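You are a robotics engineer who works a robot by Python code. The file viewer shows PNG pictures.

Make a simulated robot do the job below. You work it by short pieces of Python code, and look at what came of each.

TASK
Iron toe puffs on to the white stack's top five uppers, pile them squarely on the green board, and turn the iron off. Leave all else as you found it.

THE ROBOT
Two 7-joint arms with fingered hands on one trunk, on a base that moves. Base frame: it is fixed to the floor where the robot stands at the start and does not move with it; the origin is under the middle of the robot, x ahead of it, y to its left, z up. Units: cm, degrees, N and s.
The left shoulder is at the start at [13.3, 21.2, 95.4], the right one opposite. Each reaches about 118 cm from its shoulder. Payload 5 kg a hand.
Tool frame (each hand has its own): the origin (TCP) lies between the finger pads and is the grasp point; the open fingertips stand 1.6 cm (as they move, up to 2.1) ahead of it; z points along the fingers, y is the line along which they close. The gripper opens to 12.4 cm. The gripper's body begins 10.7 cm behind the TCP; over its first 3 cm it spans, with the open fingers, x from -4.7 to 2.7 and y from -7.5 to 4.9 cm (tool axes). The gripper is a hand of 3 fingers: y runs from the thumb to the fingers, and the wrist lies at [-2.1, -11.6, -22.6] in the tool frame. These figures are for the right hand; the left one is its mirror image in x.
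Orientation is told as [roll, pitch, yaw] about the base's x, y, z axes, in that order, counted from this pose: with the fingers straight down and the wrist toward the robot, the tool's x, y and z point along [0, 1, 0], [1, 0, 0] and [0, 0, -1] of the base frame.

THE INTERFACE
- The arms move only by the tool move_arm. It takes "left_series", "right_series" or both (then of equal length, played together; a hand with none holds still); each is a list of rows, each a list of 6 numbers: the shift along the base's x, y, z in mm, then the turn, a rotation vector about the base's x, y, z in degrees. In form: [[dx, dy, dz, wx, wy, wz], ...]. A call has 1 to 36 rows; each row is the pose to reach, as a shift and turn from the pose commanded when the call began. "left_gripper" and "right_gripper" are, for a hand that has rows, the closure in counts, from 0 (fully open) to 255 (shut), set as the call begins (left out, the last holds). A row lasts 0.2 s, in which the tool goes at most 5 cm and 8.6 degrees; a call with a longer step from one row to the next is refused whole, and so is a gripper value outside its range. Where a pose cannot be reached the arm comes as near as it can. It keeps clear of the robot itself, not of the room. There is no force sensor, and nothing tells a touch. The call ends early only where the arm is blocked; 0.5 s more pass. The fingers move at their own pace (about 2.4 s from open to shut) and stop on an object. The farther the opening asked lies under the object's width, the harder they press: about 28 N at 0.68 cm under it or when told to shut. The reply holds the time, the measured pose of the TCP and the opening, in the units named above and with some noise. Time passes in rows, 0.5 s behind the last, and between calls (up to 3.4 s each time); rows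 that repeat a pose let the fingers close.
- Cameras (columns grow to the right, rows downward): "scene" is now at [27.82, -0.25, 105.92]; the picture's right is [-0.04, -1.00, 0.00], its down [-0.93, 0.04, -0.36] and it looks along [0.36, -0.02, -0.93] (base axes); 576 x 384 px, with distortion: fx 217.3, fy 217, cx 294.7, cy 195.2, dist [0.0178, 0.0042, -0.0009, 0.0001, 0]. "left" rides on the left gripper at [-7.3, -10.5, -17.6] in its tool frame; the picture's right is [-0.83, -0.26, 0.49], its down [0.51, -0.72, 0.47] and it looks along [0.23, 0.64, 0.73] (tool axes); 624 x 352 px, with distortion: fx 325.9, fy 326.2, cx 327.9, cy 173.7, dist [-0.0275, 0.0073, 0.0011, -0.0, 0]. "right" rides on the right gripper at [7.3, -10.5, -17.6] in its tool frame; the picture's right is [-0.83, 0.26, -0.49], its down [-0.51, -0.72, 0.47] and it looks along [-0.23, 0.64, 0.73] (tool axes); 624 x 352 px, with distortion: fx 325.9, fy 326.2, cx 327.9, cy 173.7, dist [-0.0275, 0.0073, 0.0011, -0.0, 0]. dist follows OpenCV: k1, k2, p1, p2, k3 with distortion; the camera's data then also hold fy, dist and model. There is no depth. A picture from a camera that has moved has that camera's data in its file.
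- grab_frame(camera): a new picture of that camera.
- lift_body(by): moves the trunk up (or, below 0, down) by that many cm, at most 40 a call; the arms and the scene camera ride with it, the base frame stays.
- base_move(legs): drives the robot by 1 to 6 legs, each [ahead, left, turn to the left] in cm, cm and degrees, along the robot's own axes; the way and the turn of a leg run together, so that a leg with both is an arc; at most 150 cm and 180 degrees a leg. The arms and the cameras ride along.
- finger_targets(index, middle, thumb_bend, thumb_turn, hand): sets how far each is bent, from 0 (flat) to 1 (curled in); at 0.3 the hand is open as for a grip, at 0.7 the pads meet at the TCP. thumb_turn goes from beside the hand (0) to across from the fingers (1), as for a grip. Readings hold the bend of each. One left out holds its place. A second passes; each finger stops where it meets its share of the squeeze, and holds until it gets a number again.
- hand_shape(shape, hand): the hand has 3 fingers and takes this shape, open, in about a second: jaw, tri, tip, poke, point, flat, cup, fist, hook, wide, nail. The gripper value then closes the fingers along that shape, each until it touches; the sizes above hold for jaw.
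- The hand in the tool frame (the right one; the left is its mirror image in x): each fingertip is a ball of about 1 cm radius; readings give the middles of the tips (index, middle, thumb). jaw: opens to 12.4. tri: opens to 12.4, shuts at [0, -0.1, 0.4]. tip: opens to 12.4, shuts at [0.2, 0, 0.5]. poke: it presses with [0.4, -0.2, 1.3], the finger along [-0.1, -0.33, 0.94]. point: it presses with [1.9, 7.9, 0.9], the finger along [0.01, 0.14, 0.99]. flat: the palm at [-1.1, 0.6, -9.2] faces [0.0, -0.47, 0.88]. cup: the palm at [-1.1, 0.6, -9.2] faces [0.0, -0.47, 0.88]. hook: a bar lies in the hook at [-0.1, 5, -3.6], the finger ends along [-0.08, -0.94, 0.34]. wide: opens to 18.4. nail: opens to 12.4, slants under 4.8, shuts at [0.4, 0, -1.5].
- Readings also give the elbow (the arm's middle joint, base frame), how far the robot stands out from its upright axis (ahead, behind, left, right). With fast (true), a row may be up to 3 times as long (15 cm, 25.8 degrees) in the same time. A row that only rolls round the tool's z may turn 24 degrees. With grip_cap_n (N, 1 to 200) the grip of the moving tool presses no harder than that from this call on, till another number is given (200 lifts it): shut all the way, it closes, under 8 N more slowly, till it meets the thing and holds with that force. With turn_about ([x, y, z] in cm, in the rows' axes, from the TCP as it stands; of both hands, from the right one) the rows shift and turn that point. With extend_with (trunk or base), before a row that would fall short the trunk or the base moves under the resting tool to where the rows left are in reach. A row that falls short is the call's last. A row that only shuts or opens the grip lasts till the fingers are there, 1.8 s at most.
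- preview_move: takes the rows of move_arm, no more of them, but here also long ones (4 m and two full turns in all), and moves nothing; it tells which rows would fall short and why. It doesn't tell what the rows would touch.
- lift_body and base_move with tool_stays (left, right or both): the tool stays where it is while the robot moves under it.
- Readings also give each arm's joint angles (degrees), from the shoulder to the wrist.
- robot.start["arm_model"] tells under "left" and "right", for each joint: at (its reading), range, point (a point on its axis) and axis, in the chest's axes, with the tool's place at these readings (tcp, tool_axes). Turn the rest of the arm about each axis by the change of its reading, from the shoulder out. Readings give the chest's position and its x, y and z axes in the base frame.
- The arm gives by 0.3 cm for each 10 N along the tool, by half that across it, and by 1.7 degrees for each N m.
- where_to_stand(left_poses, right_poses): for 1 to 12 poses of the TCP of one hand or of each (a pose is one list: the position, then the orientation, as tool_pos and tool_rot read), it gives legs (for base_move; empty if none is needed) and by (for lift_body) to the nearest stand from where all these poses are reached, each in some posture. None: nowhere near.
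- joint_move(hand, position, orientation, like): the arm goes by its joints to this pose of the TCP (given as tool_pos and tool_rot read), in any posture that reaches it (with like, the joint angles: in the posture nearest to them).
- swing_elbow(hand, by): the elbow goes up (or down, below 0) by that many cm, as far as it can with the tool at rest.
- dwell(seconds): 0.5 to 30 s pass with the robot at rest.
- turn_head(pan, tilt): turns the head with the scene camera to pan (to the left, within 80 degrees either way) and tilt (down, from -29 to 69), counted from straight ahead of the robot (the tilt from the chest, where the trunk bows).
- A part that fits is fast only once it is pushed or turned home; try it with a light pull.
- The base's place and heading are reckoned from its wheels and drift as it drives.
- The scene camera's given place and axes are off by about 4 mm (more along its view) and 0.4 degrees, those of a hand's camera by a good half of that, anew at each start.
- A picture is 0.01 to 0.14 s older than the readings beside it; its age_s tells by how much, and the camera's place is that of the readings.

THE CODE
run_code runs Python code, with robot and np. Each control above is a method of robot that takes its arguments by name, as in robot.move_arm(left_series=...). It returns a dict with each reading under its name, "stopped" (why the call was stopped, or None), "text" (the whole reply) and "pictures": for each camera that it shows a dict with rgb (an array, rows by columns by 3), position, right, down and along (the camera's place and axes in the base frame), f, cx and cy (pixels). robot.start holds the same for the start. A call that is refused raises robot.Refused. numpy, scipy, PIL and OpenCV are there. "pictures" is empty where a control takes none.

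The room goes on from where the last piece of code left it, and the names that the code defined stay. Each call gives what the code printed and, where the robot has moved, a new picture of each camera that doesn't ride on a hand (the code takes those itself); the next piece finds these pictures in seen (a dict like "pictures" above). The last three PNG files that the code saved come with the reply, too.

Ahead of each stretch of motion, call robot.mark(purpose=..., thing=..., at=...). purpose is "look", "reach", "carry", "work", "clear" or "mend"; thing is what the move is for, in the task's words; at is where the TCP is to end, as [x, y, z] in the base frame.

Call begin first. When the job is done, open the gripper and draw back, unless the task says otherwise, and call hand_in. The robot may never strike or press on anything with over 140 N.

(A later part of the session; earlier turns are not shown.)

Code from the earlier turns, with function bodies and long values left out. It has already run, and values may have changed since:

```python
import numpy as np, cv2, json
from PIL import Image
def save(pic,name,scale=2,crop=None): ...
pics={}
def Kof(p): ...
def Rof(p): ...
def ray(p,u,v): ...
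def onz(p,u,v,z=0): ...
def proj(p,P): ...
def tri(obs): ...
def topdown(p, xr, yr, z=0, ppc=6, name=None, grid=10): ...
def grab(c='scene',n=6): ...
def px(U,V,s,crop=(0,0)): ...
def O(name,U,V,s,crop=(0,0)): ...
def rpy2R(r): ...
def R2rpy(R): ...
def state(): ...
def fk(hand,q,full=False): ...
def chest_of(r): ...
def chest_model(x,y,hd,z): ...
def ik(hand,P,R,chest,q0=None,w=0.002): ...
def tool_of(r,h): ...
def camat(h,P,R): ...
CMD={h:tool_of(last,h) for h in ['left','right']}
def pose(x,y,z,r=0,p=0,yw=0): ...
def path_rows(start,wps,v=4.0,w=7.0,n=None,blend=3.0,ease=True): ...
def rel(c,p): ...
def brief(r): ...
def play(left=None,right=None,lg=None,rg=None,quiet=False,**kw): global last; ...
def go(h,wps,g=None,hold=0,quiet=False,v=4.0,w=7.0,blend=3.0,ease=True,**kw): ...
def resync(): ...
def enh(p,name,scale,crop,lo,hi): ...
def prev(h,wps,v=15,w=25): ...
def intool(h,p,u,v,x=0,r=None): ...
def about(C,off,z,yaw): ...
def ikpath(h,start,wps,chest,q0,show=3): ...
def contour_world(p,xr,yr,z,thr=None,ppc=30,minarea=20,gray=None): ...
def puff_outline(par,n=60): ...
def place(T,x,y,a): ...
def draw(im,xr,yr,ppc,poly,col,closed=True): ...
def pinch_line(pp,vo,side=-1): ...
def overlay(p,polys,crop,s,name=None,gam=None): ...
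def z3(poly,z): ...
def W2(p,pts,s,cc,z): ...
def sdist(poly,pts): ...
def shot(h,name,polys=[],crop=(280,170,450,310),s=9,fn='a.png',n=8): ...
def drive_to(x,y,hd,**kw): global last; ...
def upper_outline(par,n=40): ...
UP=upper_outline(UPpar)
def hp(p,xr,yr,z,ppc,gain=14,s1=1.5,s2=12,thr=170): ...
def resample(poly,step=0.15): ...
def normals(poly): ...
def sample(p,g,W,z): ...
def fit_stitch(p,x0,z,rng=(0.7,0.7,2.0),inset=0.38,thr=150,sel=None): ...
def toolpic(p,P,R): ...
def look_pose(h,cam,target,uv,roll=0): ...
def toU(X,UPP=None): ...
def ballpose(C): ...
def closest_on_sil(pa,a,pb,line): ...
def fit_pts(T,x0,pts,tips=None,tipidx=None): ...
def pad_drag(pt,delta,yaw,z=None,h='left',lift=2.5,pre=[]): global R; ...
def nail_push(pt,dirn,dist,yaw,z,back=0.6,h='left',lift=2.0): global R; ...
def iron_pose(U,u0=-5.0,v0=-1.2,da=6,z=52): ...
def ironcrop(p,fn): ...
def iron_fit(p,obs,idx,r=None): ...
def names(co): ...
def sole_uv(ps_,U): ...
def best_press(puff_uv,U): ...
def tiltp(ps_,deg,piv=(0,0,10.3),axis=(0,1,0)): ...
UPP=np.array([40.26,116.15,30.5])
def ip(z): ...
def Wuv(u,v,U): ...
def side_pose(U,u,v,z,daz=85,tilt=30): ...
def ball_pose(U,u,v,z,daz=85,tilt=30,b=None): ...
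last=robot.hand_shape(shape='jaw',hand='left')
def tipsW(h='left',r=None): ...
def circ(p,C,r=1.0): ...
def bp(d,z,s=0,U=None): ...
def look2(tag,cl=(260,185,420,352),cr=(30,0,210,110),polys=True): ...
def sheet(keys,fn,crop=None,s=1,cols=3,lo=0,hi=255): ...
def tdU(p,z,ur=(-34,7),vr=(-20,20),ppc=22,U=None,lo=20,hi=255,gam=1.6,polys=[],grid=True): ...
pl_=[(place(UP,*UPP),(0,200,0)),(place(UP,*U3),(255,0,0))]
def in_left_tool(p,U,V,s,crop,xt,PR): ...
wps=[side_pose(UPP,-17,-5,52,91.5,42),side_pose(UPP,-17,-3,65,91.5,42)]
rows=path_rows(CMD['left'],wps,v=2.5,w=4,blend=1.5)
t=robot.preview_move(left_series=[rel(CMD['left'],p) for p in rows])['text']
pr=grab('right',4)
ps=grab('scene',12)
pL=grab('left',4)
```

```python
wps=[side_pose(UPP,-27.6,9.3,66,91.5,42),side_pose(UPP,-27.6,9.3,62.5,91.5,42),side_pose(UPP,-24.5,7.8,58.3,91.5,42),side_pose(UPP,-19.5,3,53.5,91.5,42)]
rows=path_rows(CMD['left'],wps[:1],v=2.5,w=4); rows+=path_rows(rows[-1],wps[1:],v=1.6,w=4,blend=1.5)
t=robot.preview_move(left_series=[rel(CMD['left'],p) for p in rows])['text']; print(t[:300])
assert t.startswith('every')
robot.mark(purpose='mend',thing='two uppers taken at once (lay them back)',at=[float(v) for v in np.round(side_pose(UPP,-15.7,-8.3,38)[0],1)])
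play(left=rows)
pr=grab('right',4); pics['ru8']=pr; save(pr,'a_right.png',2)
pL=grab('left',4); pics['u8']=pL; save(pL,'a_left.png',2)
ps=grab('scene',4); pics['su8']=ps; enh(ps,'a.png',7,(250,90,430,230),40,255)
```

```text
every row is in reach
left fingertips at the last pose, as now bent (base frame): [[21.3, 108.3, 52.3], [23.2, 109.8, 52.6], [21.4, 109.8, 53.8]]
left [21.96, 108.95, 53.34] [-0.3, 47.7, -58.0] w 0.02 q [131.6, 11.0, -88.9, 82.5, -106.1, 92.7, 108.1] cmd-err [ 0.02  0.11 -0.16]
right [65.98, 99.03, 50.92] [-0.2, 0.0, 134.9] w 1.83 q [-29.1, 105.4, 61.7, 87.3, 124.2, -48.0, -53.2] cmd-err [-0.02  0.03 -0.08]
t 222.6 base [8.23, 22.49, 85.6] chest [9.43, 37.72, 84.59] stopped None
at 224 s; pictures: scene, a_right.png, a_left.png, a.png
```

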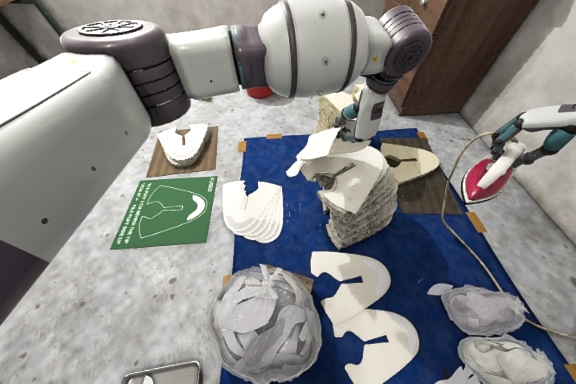

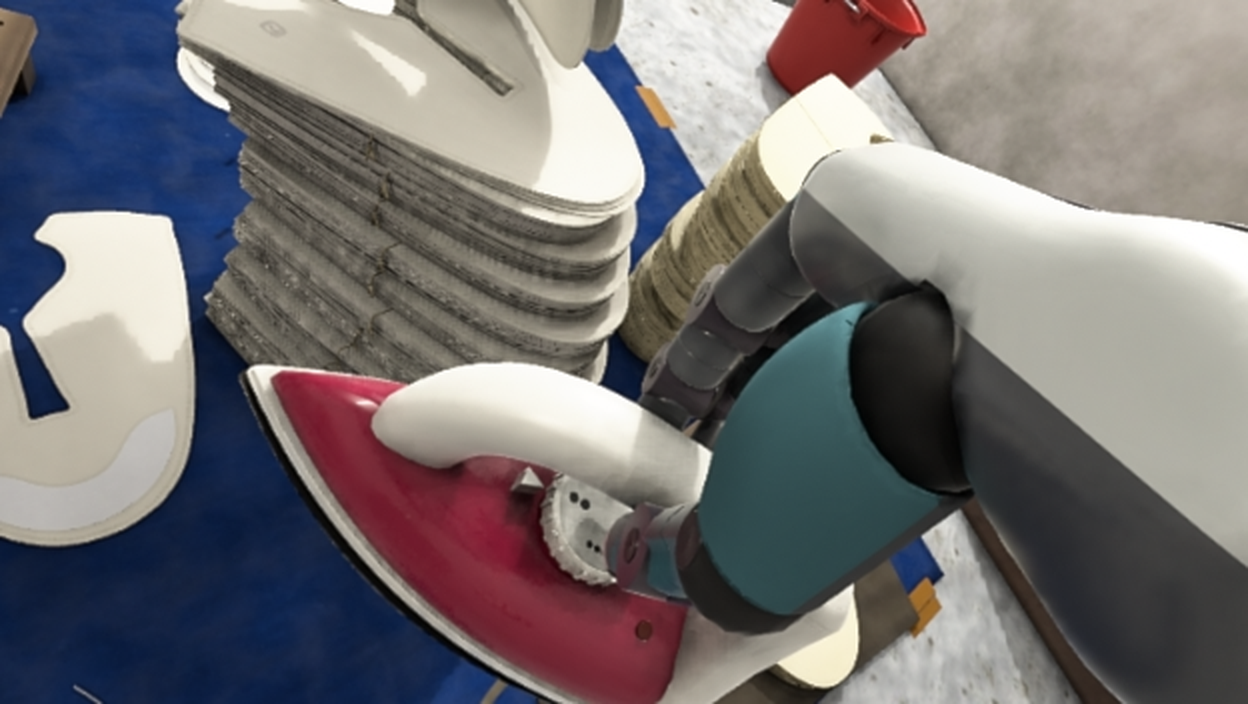

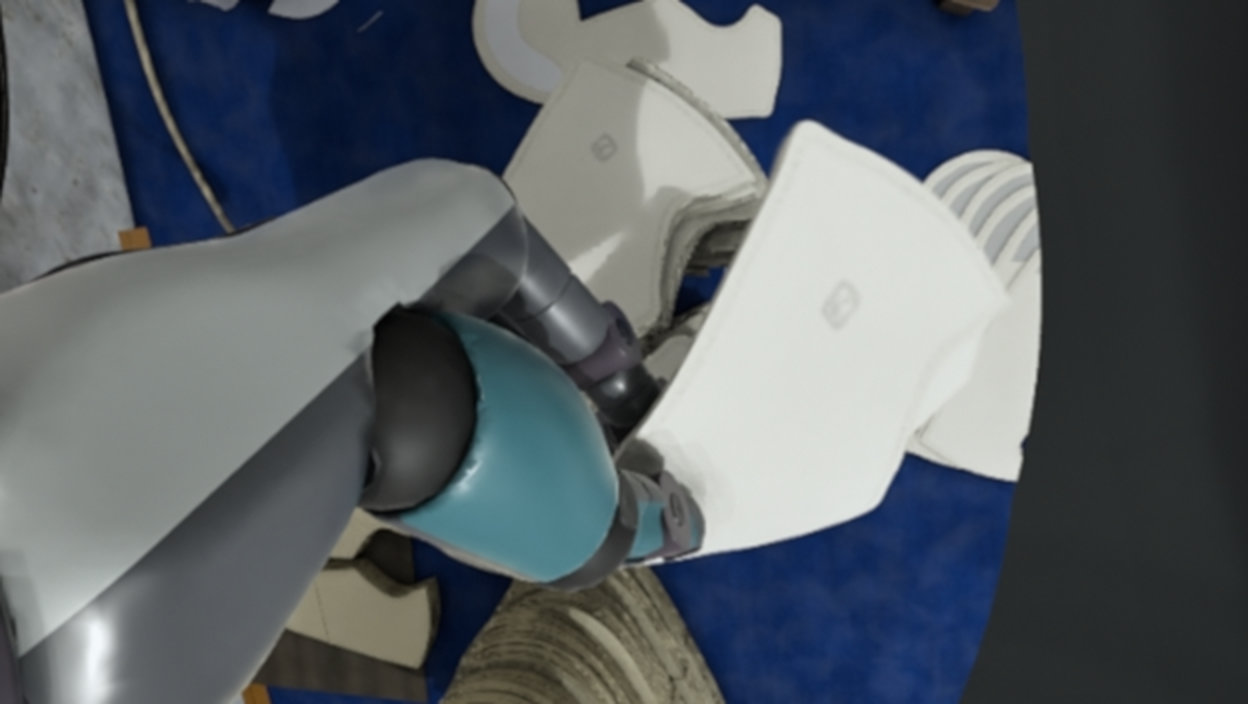

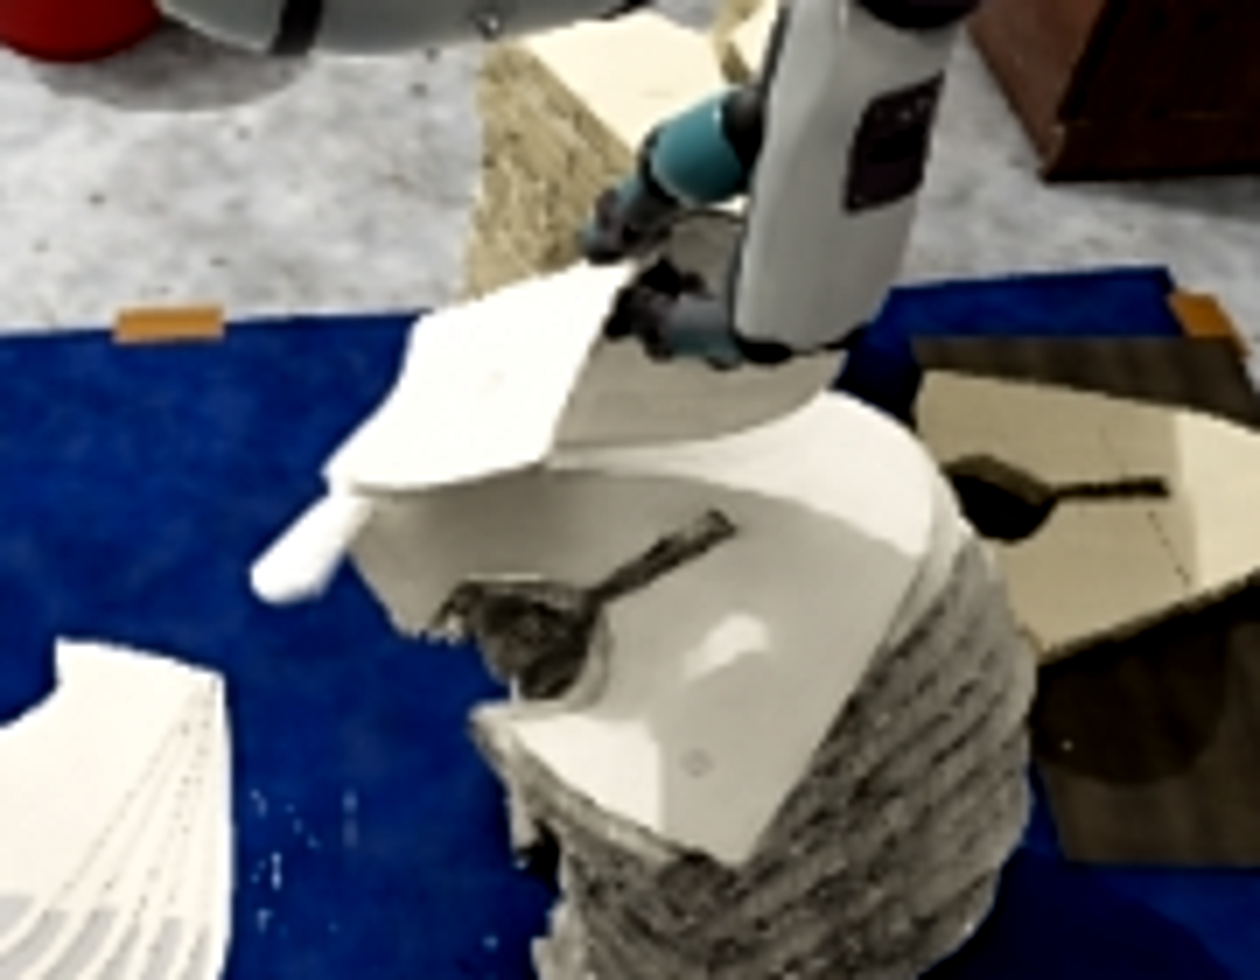

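```python
ps=pics['su8']
print([np.round(toU(onz(ps,*(np.array(px(U,V,7,(250,90)))-[2.5,1]),34.6)),1) for U,V in [(560,445),(650,445),(740,430),(255,580)]])
wps=[side_pose(UPP,-17.8,-1.5,52.3,91.5,42),side_pose(UPP,-16.3,-4.8,48.5,91.5,42)]
go('left',wps,v=1.6,w=4,blend=1.5)
pr=grab('right',4); pics['ru9']=pr; save(pr,'a_right.png',2)
pL=grab('left',4); pics['u9']=pL; save(pL,'a_left.png',2)
ps=grab('scene',4); pics['su9']=ps; enh(ps,'a.png',7,(250,90,430,230),40,255)
```

```text
[array([-14.4,  10.9,  34.6]), array([-10.1,   8.4,  34.6]), array([-5.1,  6.9, 34.6]), array([-33.8,  10.7,  34.6])]
left [28.54, 103.84, 48.42] [-0.3, 48.0, -58.1] w 0.02 q [128.1, 4.3, -90.9, 81.6, -109.1, 91.7, 114.5] cmd-err [-0.11  0.1  -0.08]
right [65.97, 99.04, 50.93] [-0.2, 0.0, 134.9] w 1.83 q [-29.1, 105.4, 61.7, 87.3, 124.2, -48.0, -53.2] cmd-err [-0.03  0.04 -0.07]
t 226.3 base [8.23, 22.49, 85.6] chest [9.43, 37.72, 84.59] stopped None
at 226 s; pictures: scene, a_right.png, a_left.png, a.png
```

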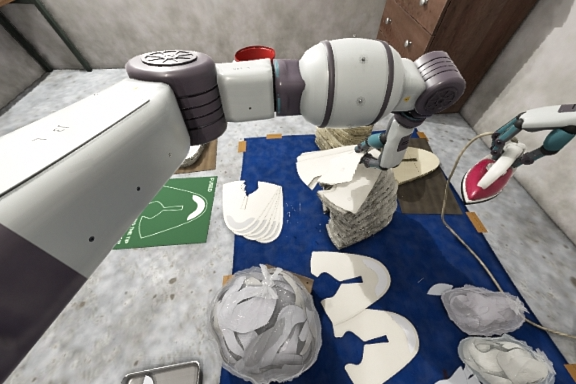

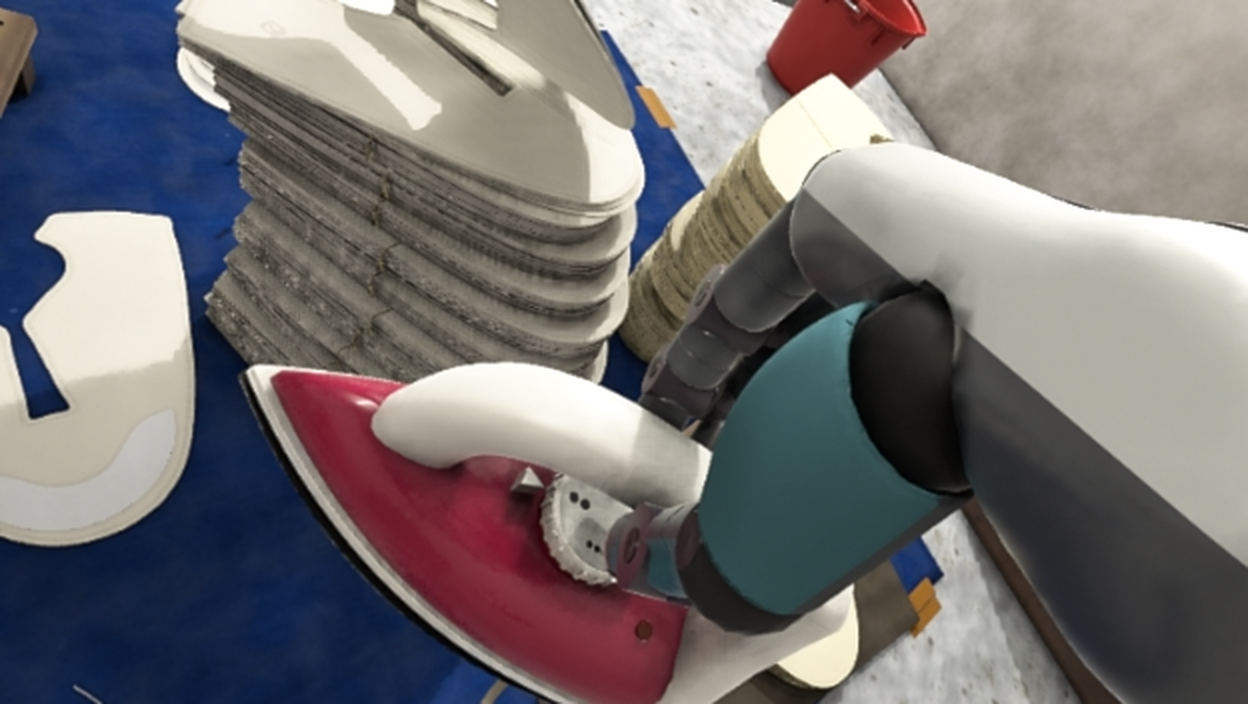

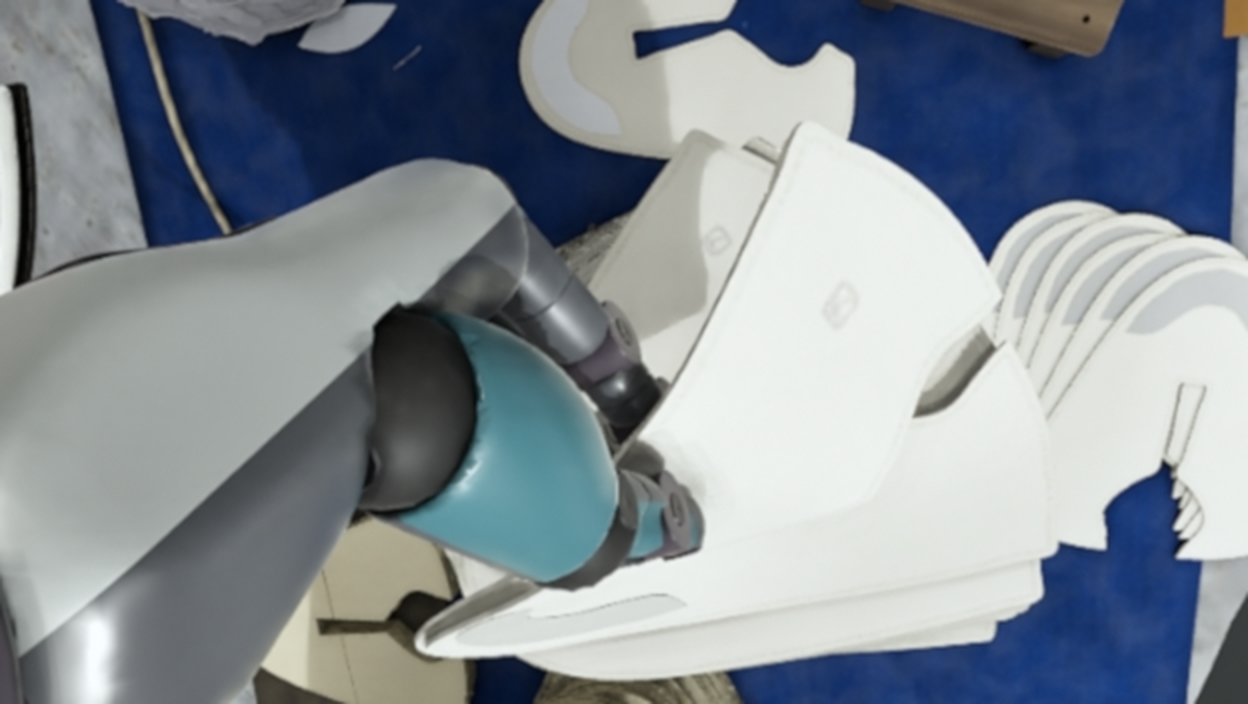

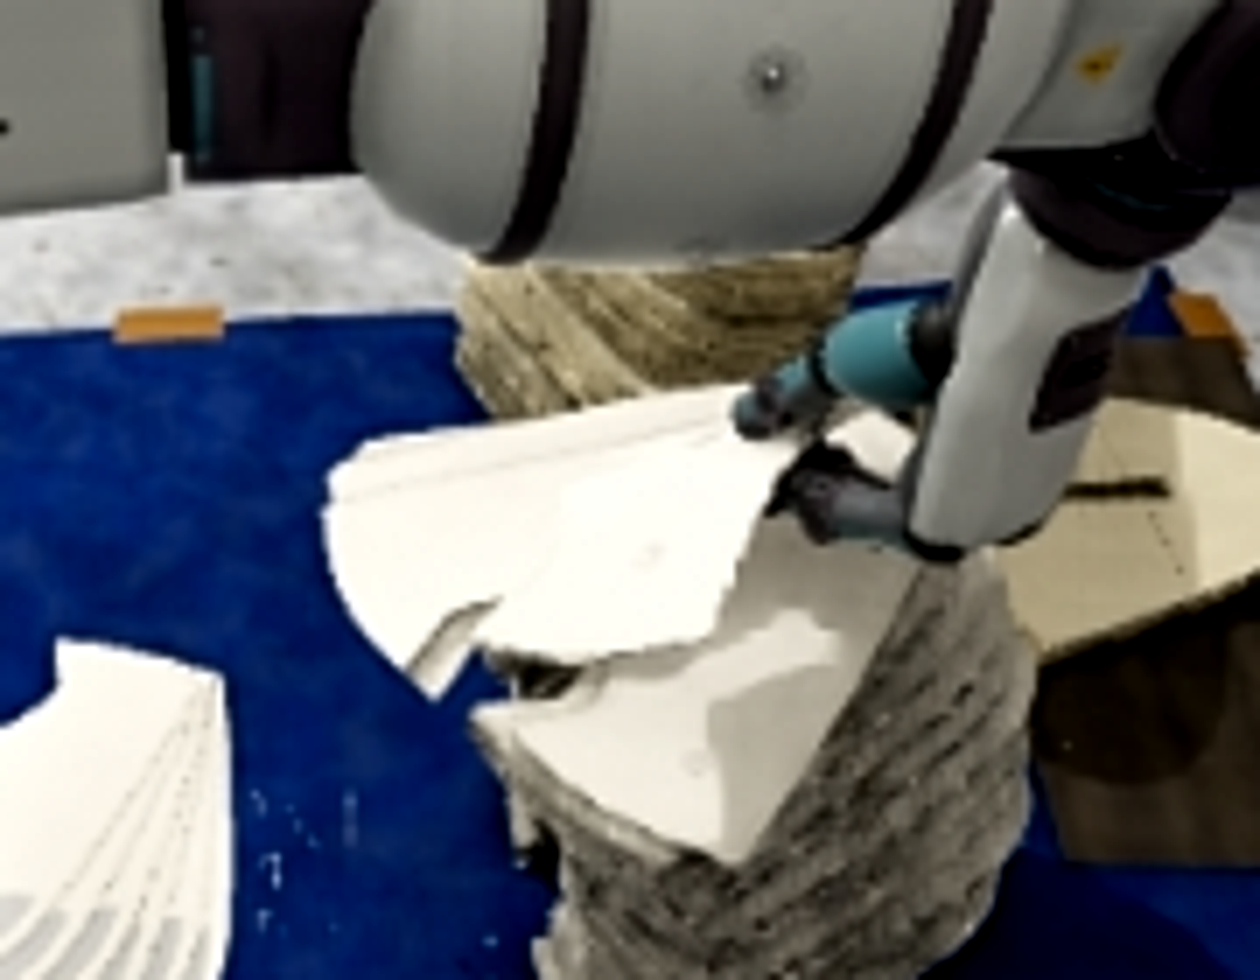

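```python
wps=[side_pose(UPP,-15.8,-7.3,42.5,91.5,36),side_pose(UPP,-15.7,-8.3,38.2,91.5,30)]
go('left',wps,v=1.5,w=3,blend=1.5)
pr=grab('right',6); pics['ru10']=pr; save(pr,'a_right.png',2)
pL=grab('left',6); pics['u10']=pL; save(pL,'a_left.png',2)
Image.fromarray(np.hstack([tdU(pL,34.9,polys=pl_),tdU(pr,34.9,polys=pl_)])).save('a.png')
```

```text
left [30.94, 101.11, 38.1] [0.0, 60.1, -58.3] w 0.02 q [120.9, -1.7, -98.9, 79.2, -125.0, 91.0, 121.8] cmd-err [-0.    0.08 -0.1 ]
right [65.97, 99.05, 50.98] [-0.2, 0.0, 134.9] w 1.83 q [-30.5, 105.2, 63.5, 87.3, 123.6, -48.4, -52.9] cmd-err [-0.03  0.05 -0.02]
t 228.6 base [8.23, 22.49, 85.6] chest [9.45, 37.72, 84.62] stopped None
at 229 s; pictures: scene, a_right.png, a_left.png, a.png
```

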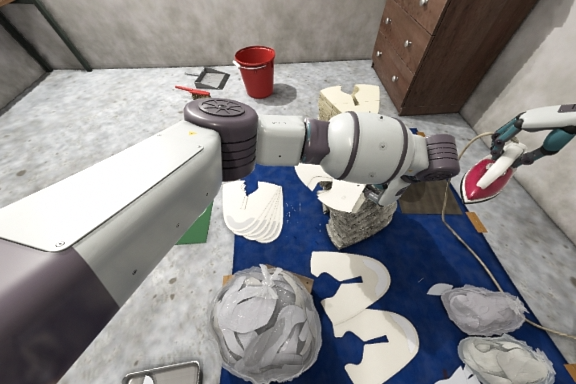

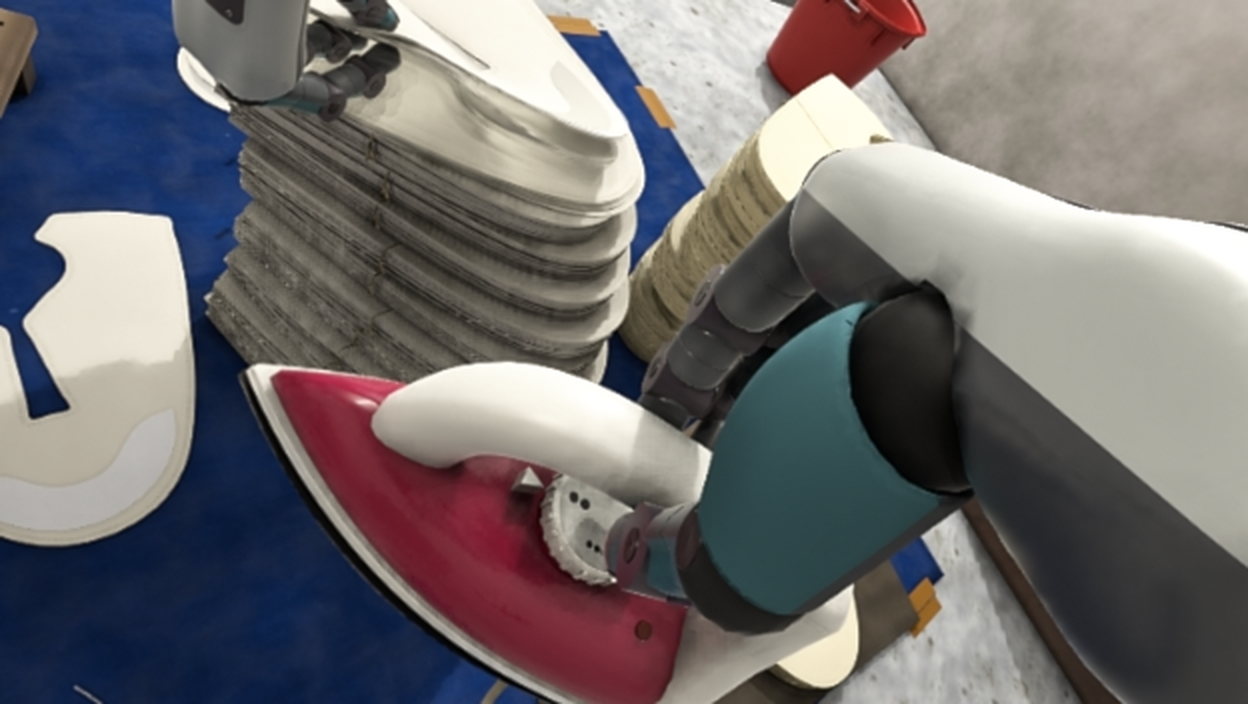

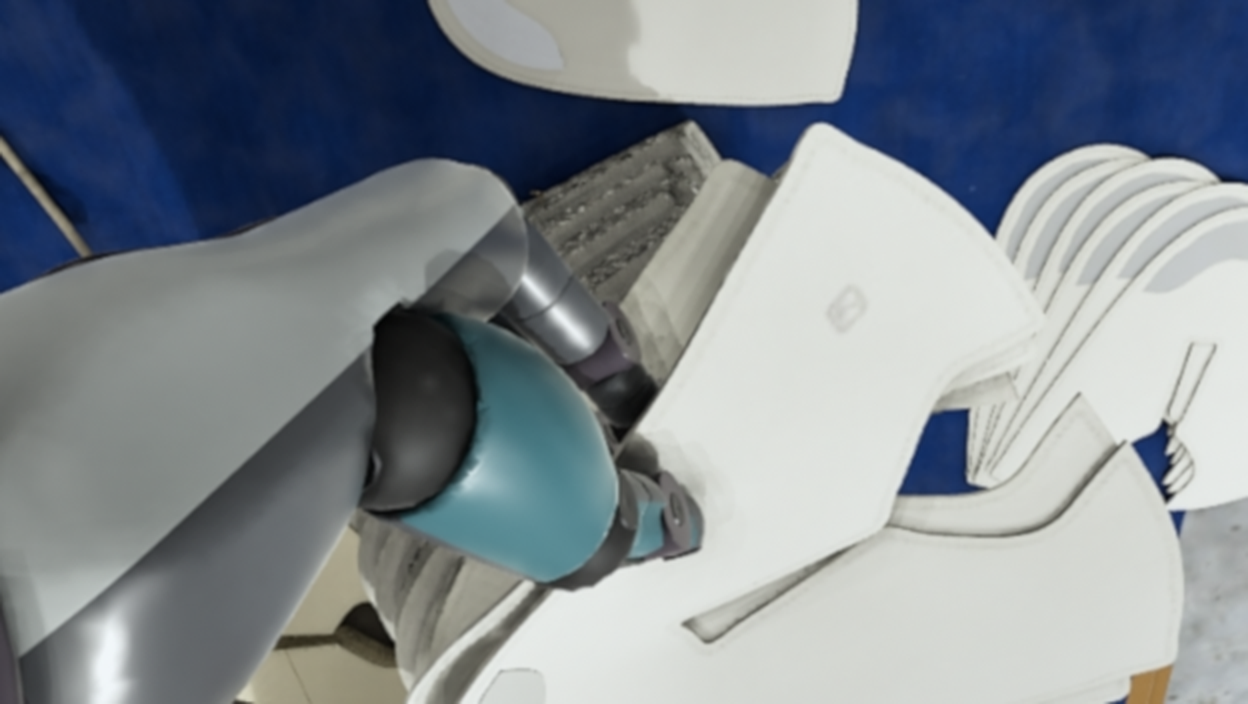

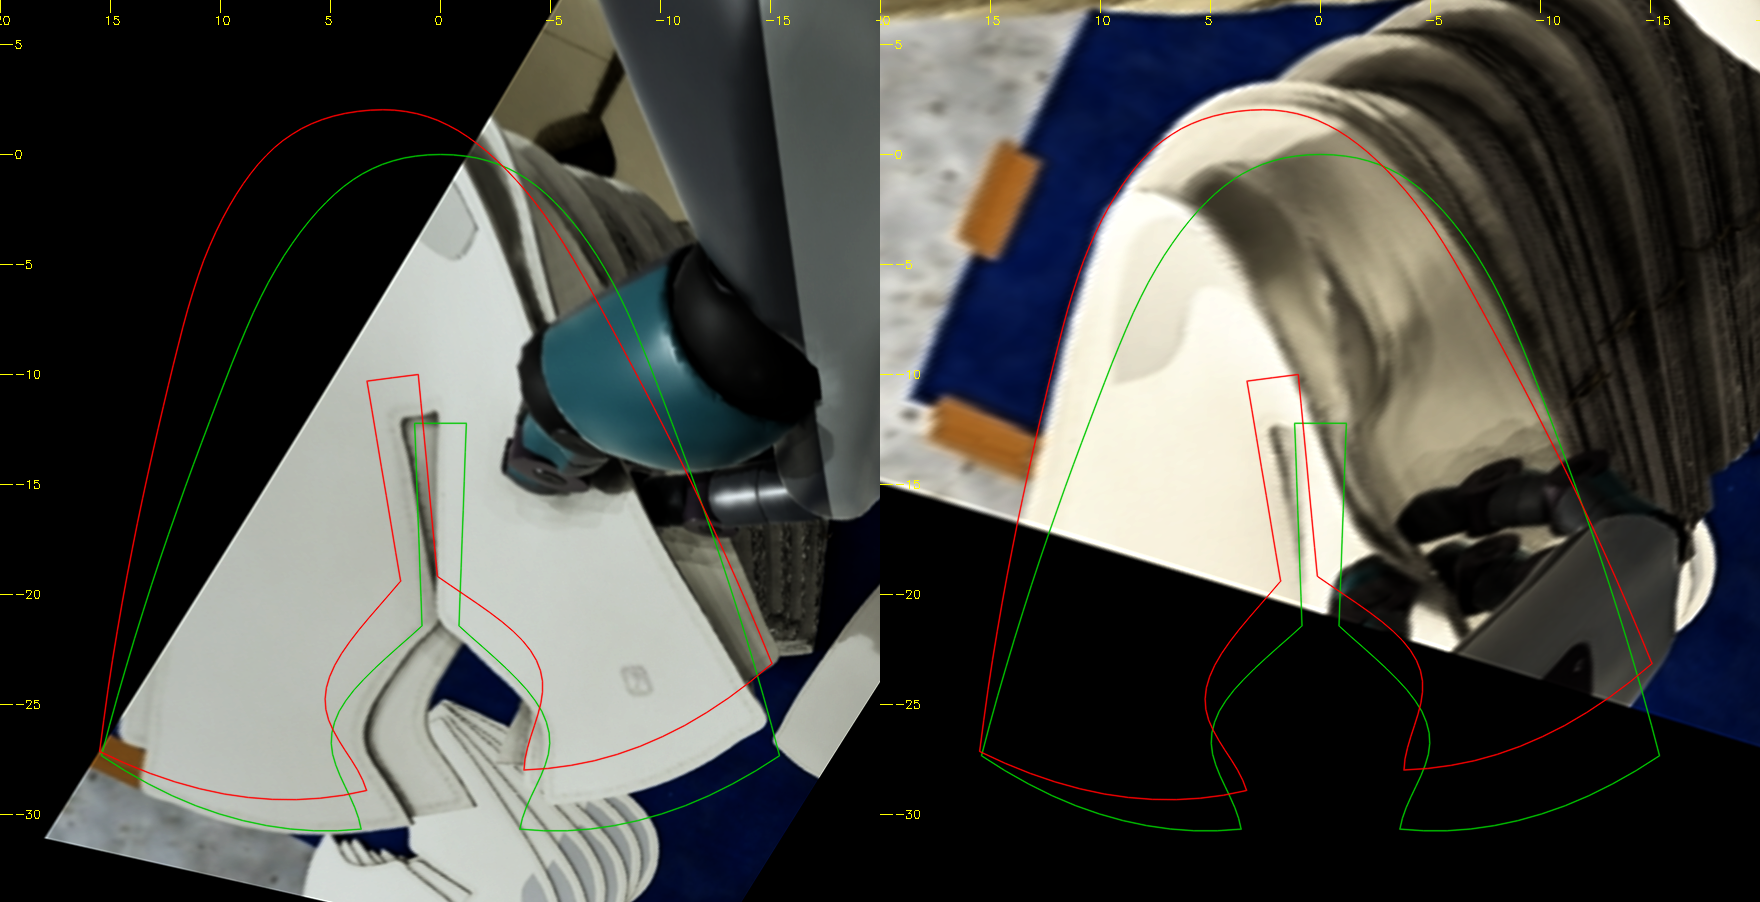

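```python
robot.mark(purpose='mend',thing='two uppers taken at once (let go)',at=[float(v) for v in np.round(side_pose(UPP,-13,-17,38)[0],1)])
go('left',[side_pose(UPP,-14.3,-9.3,38.3,98,35)],v=0.8,w=3)
pL=grab('left',3); pics['u11']=pL
go('left',[side_pose(UPP,-14.1,-9.6,38.3,98,35),side_pose(UPP,-13,-17,38.0,98,35)],g=205,v=1.2,w=3)
pr=grab('right',6); pics['ru12']=pr; save(pr,'a_right.png',2)
pL=grab('left',6); pics['u12']=pL; save(pL,'a_left.png',2)
Image.fromarray(np.hstack([tdU(pL,34.9,vr=(-22,18),polys=pl_),tdU(pr,34.9,vr=(-22,18),polys=pl_)])).save('a.png')
```

```text
left [32.66, 100.9, 38.28] [-0.1, 55.1, -51.9] w 0.02 q [117.4, -3.6, -92.0, 73.8, -124.7, 93.5, 122.0] cmd-err [ 0.    0.02 -0.02]
right [65.95, 99.06, 51.01] [-0.2, 0.0, 134.9] w 1.86 q [-30.6, 105.2, 63.5, 87.2, 123.7, -48.3, -53.0] cmd-err [-0.05  0.06  0.01]
t 230.8 base [8.23, 22.49, 85.6] chest [9.25, 37.72, 84.63] stopped None
left [37.64, 94.95, 37.86] [-0.3, 55.1, -51.5] w 2.29 q [115.6, -9.1, -92.7, 73.8, -125.5, 96.1, 127.4] cmd-err [-0.05  0.05 -0.14]
right [65.95, 99.07, 51.01] [-0.2, 0.0, 134.9] w 1.86 q [-30.6, 105.2, 63.5, 87.2, 123.7, -48.3, -53.0] cmd-err [-0.05  0.07  0.01]
t 233.2 base [8.23, 22.49, 85.6] chest [9.25, 37.72, 84.63] stopped None
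at 233 s; pictures: scene, a_right.png, a_left.png, a.png
```

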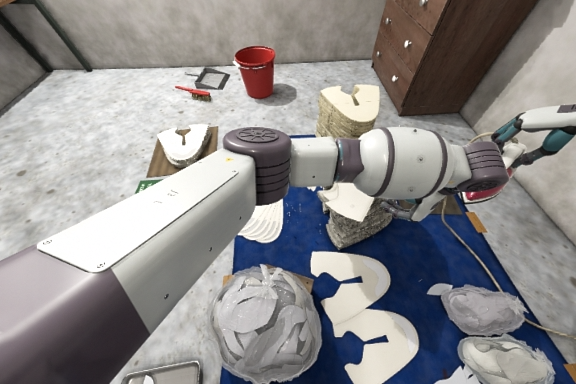

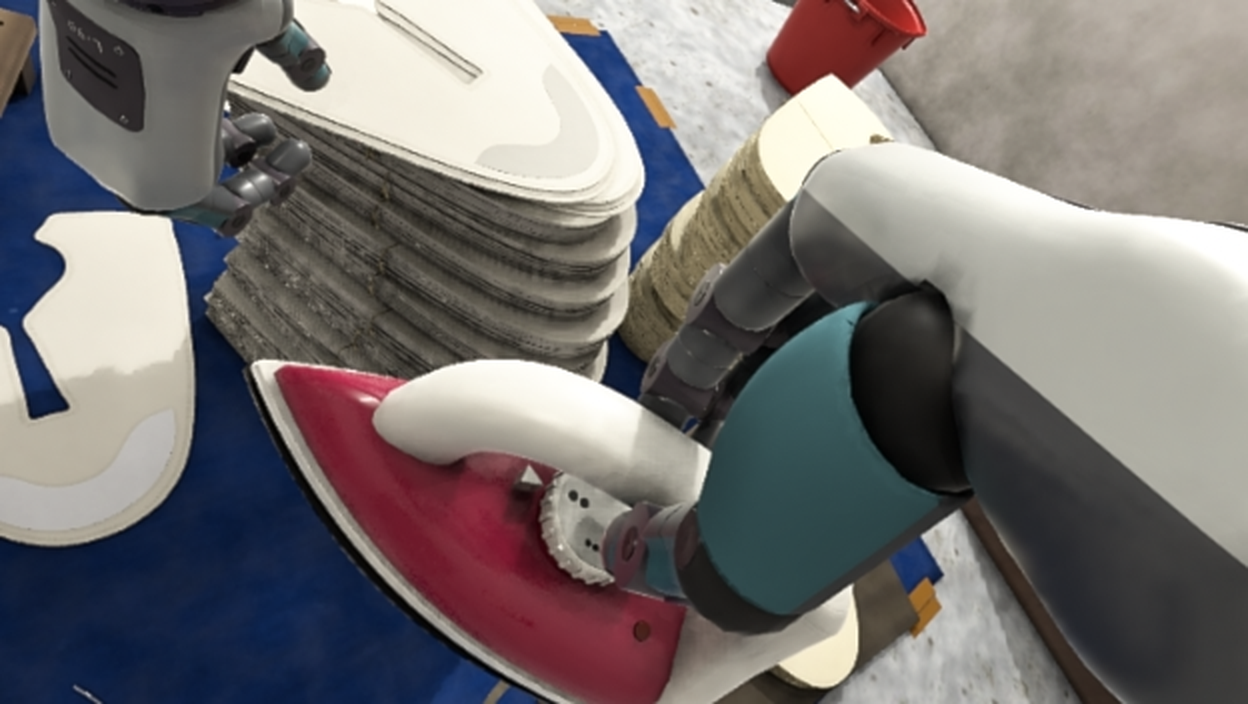

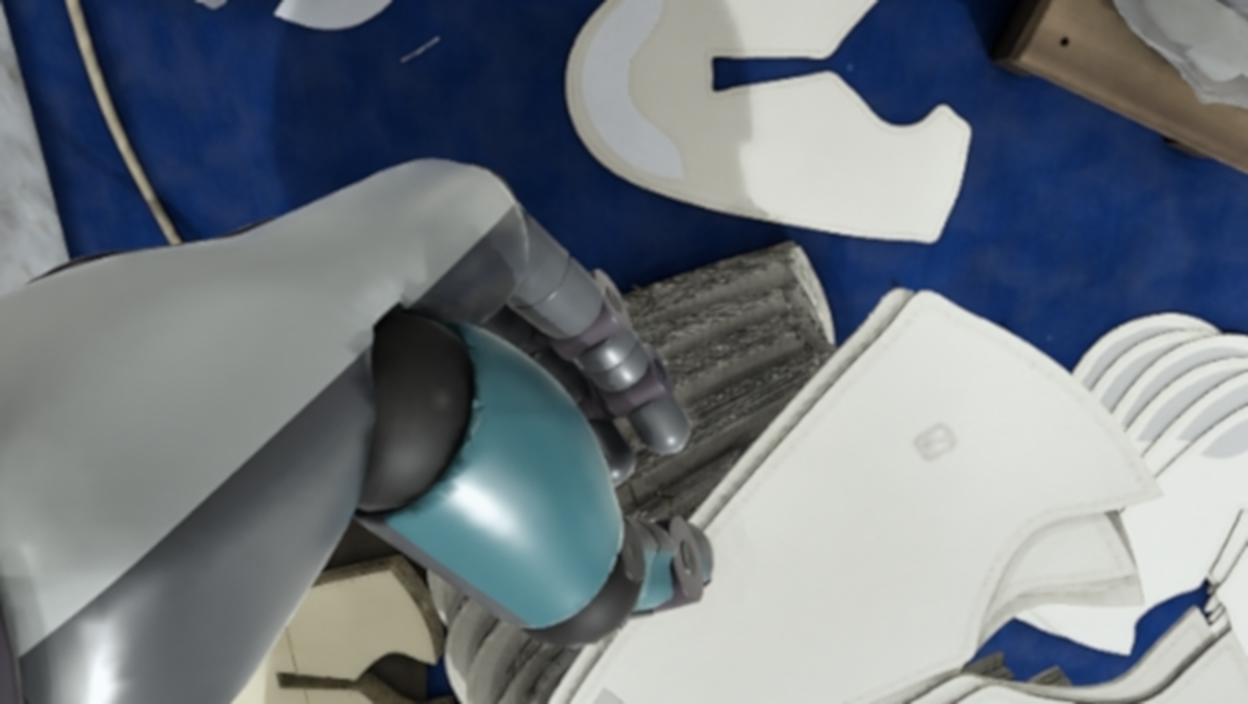

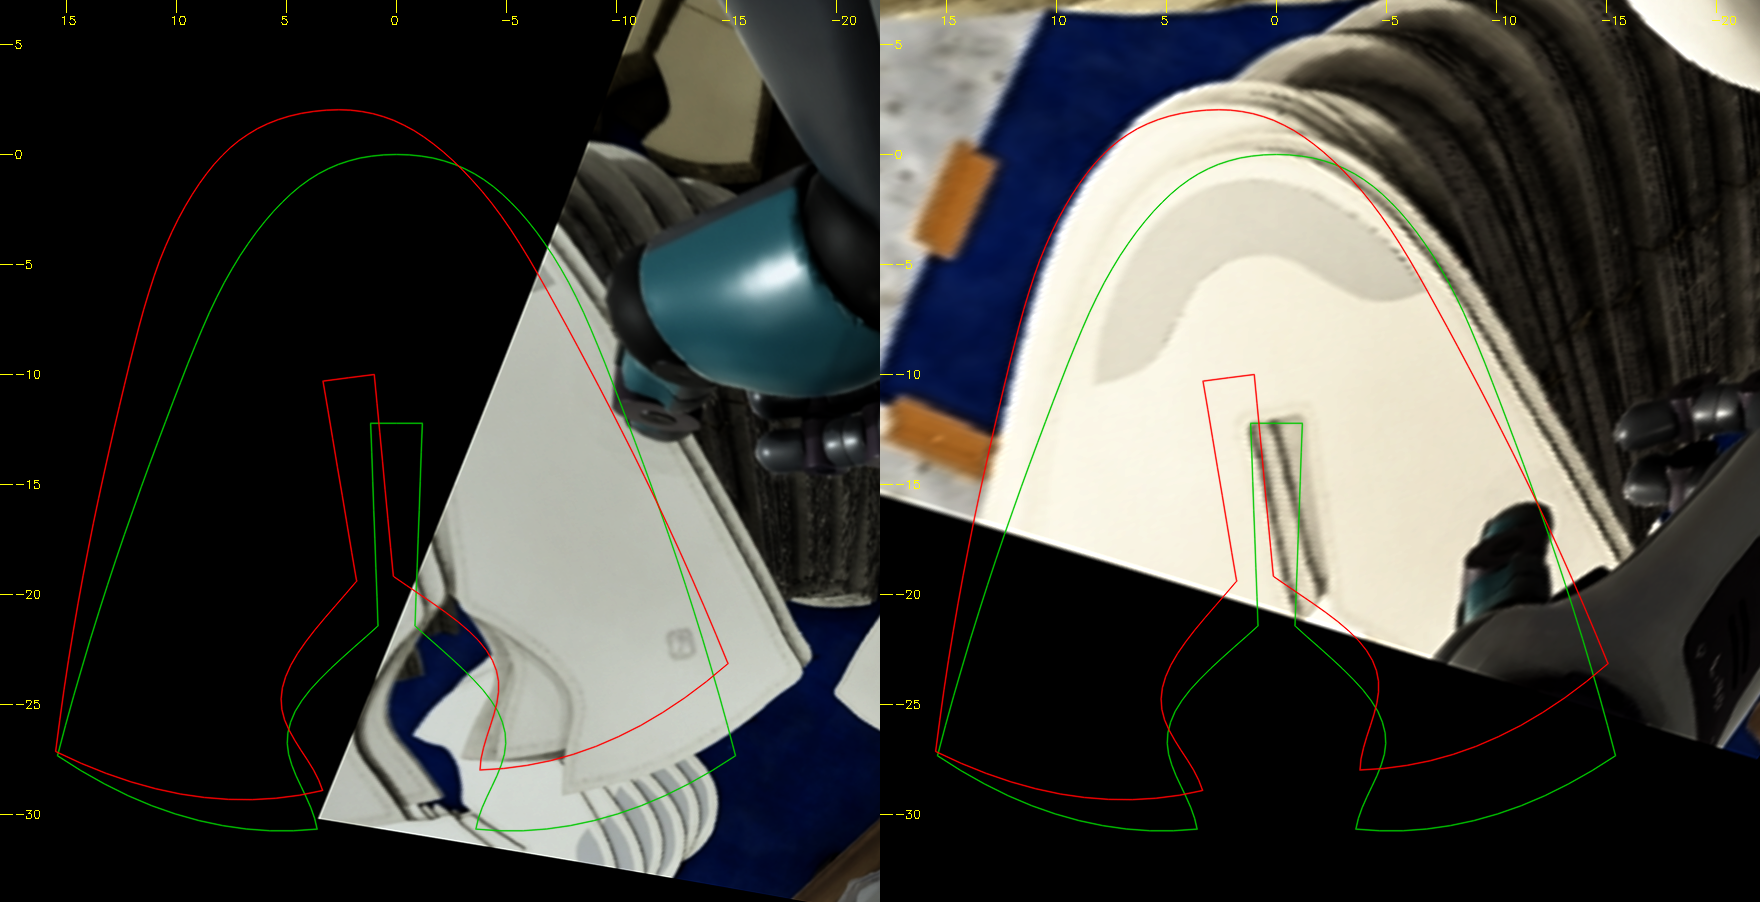

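```python
pL=grab('left',14); pics['u12']=pL; pr=grab('right',14); pics['ru12']=pr
def fromU(u,v,a,U=None):
    U=UPP if U is None else U; return np.r_[Wuv(u,v,U),U[2]+a]
A1,sc,md=fit_stitch(pL,fromU(0.1,1.9,10.5),34.85,rng=(1.0,1.0,3)); print(A1,sc,md,toU(A1))
A1r,sc,md=fit_stitch(pr,fromU(0.1,1.9,10.5),34.85,rng=(1.0,1.0,3)); print(A1r,sc,md,toU(A1r))
pp=[(place(UP,*A1),(255,0,0))]
Image.fromarray(np.hstack([tdU(pL,34.85,ur=(-33,-12),vr=(-19,6),ppc=40,U=A1,polys=pp,lo=60,hi=235,gam=2),tdU(pr,34.85,ur=(-18,3),vr=(-14,8),ppc=40,U=A1,polys=pp,lo=60,hi=255,gam=2)])).save('a.png')
```

```text
[ 39.56 117.99  41.35] -1062.5459714931544 -39.911432088050304 [ 0.34  1.94 41.35]
[ 38.95 118.31  42.15] -951.5748415570264 -36.05000154186621 [-0.03  2.52 42.15]
at 233 s; pictures: a.png
```

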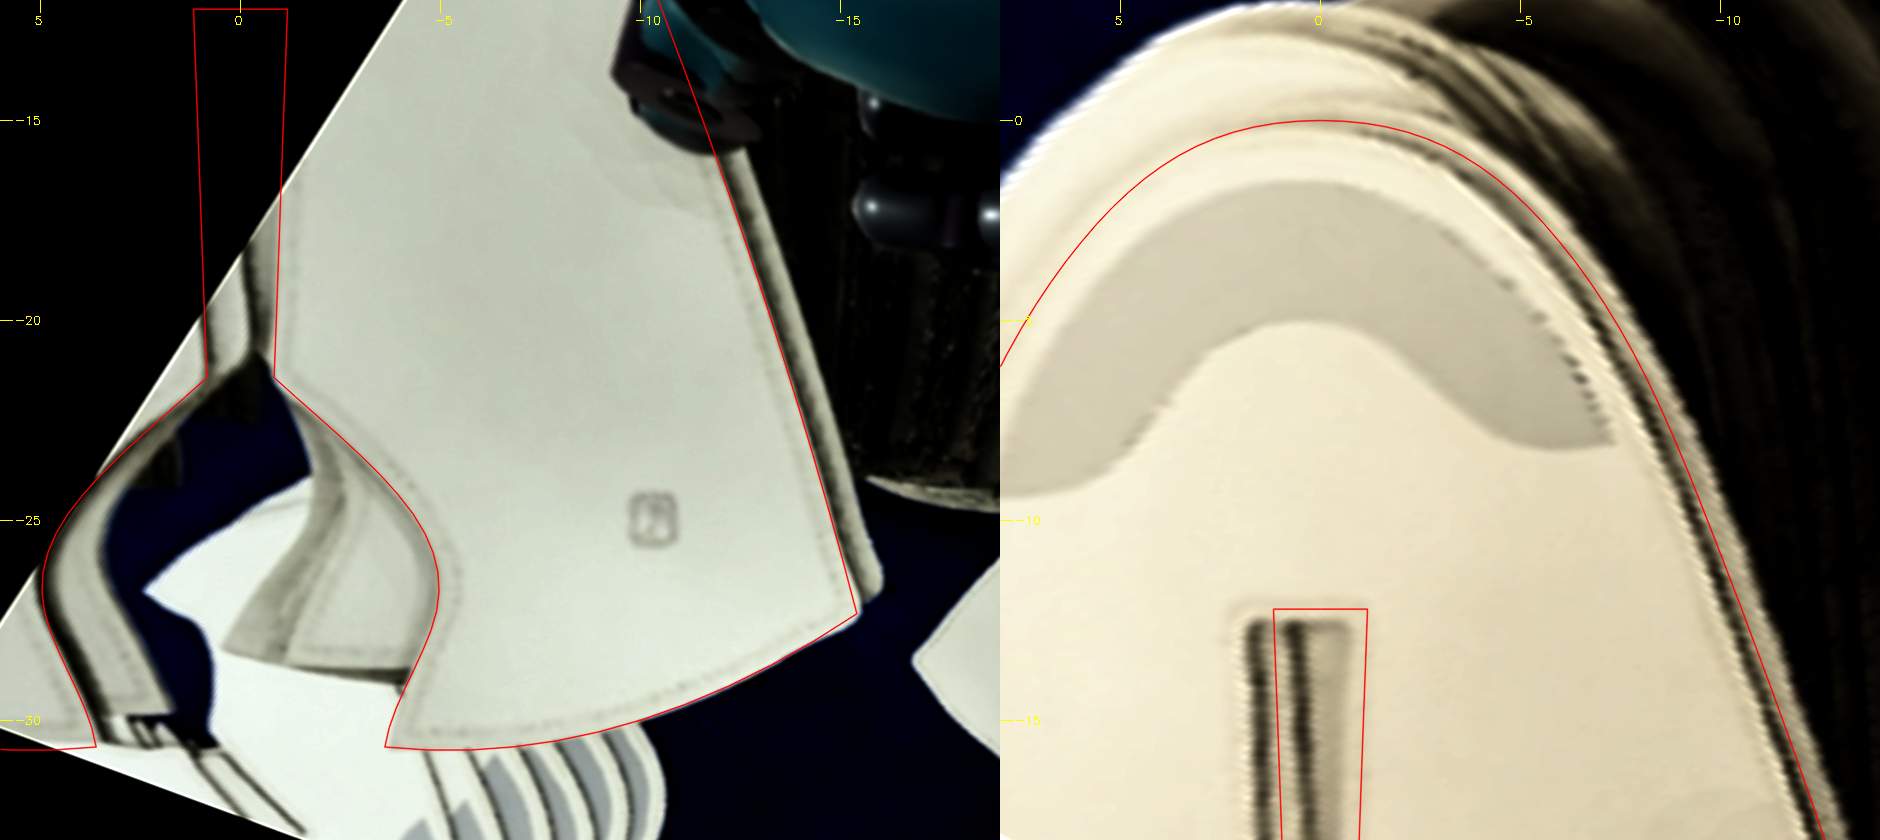

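```python
MID=np.array([1.5,2.5,0.42]); TILT=40
def bpose(U,u,v,z,daz,tilt=None): return ball_pose(U,u,v,z,daz,TILT if tilt is None else tilt)
print(np.round([toU(t,A1) for t in tipsW()],1))
E1=np.array([-30.65,-7.0]); n1=np.array([-0.99,-0.12])
pre=bpose(A1,*(E1+n1*2.0),33.6,55)
wps=[bpose(A1,-24,-19.5,35.5,78,37),bpose(A1,-31.5,-15.5,34.3,66),pre]
print(prev('left',wps))
robot.mark(purpose='reach',thing='top upper',at=[float(v) for v in np.round(pre[0],1)])
go('left',wps,g=193,v=2.5,w=5,blend=2.5)
print(last['left_fingertips'],np.round([toU(t,A1) for t in tipsW()],2))
pL=grab('left',12); pics['u13']=pL
A1b,sc,md=fit_stitch(pL,A1,34.85,rng=(0.4,0.4,1)); print(A1b,sc,md)
overlay(pL,[(circ(pL,t),(255,0,0)) for t in tipsW()]+[(z3(place(UP,*A1),34.85),(0,200,0))],(250,150,470,352),5.5,'b.png',gam=1.5)
```

```text
[[-17.6 -16.9  35.7]
 [-15.2 -17.   35.8]
 [-16.6 -14.4  39.5]]
2 rows: every row is in reach
left [18.29, 92.25, 35.81] [-0.1, 50.0, -83.4] w 2.88 q [117.2, 21.2, -98.5, 110.2, -126.3, 85.3, 104.5] cmd-err [0.07 0.14 0.02]
right [65.96, 99.06, 51.0] [-0.2, 0.0, 134.9] w 1.86 q [-30.6, 105.2, 63.5, 87.2, 123.6, -48.3, -52.9] cmd-err [-0.04  0.06  0.  ]
t 236.2 base [8.23, 22.49, 85.6] chest [9.45, 37.64, 84.53] stopped None
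[[-0.81, 2.52, 0.55], [1.5, 2.51, 0.44], [0.02, -2.55, 0.42]] [[-34.33  -5.79  33.53]
 [-32.47  -7.17  33.6 ]
 [-31.84  -3.67  37.49]]
[ 39.64 118.24  41.2 ] -238.65036691855536 -45.80097225898015
at 236 s; pictures: scene, b.png
```

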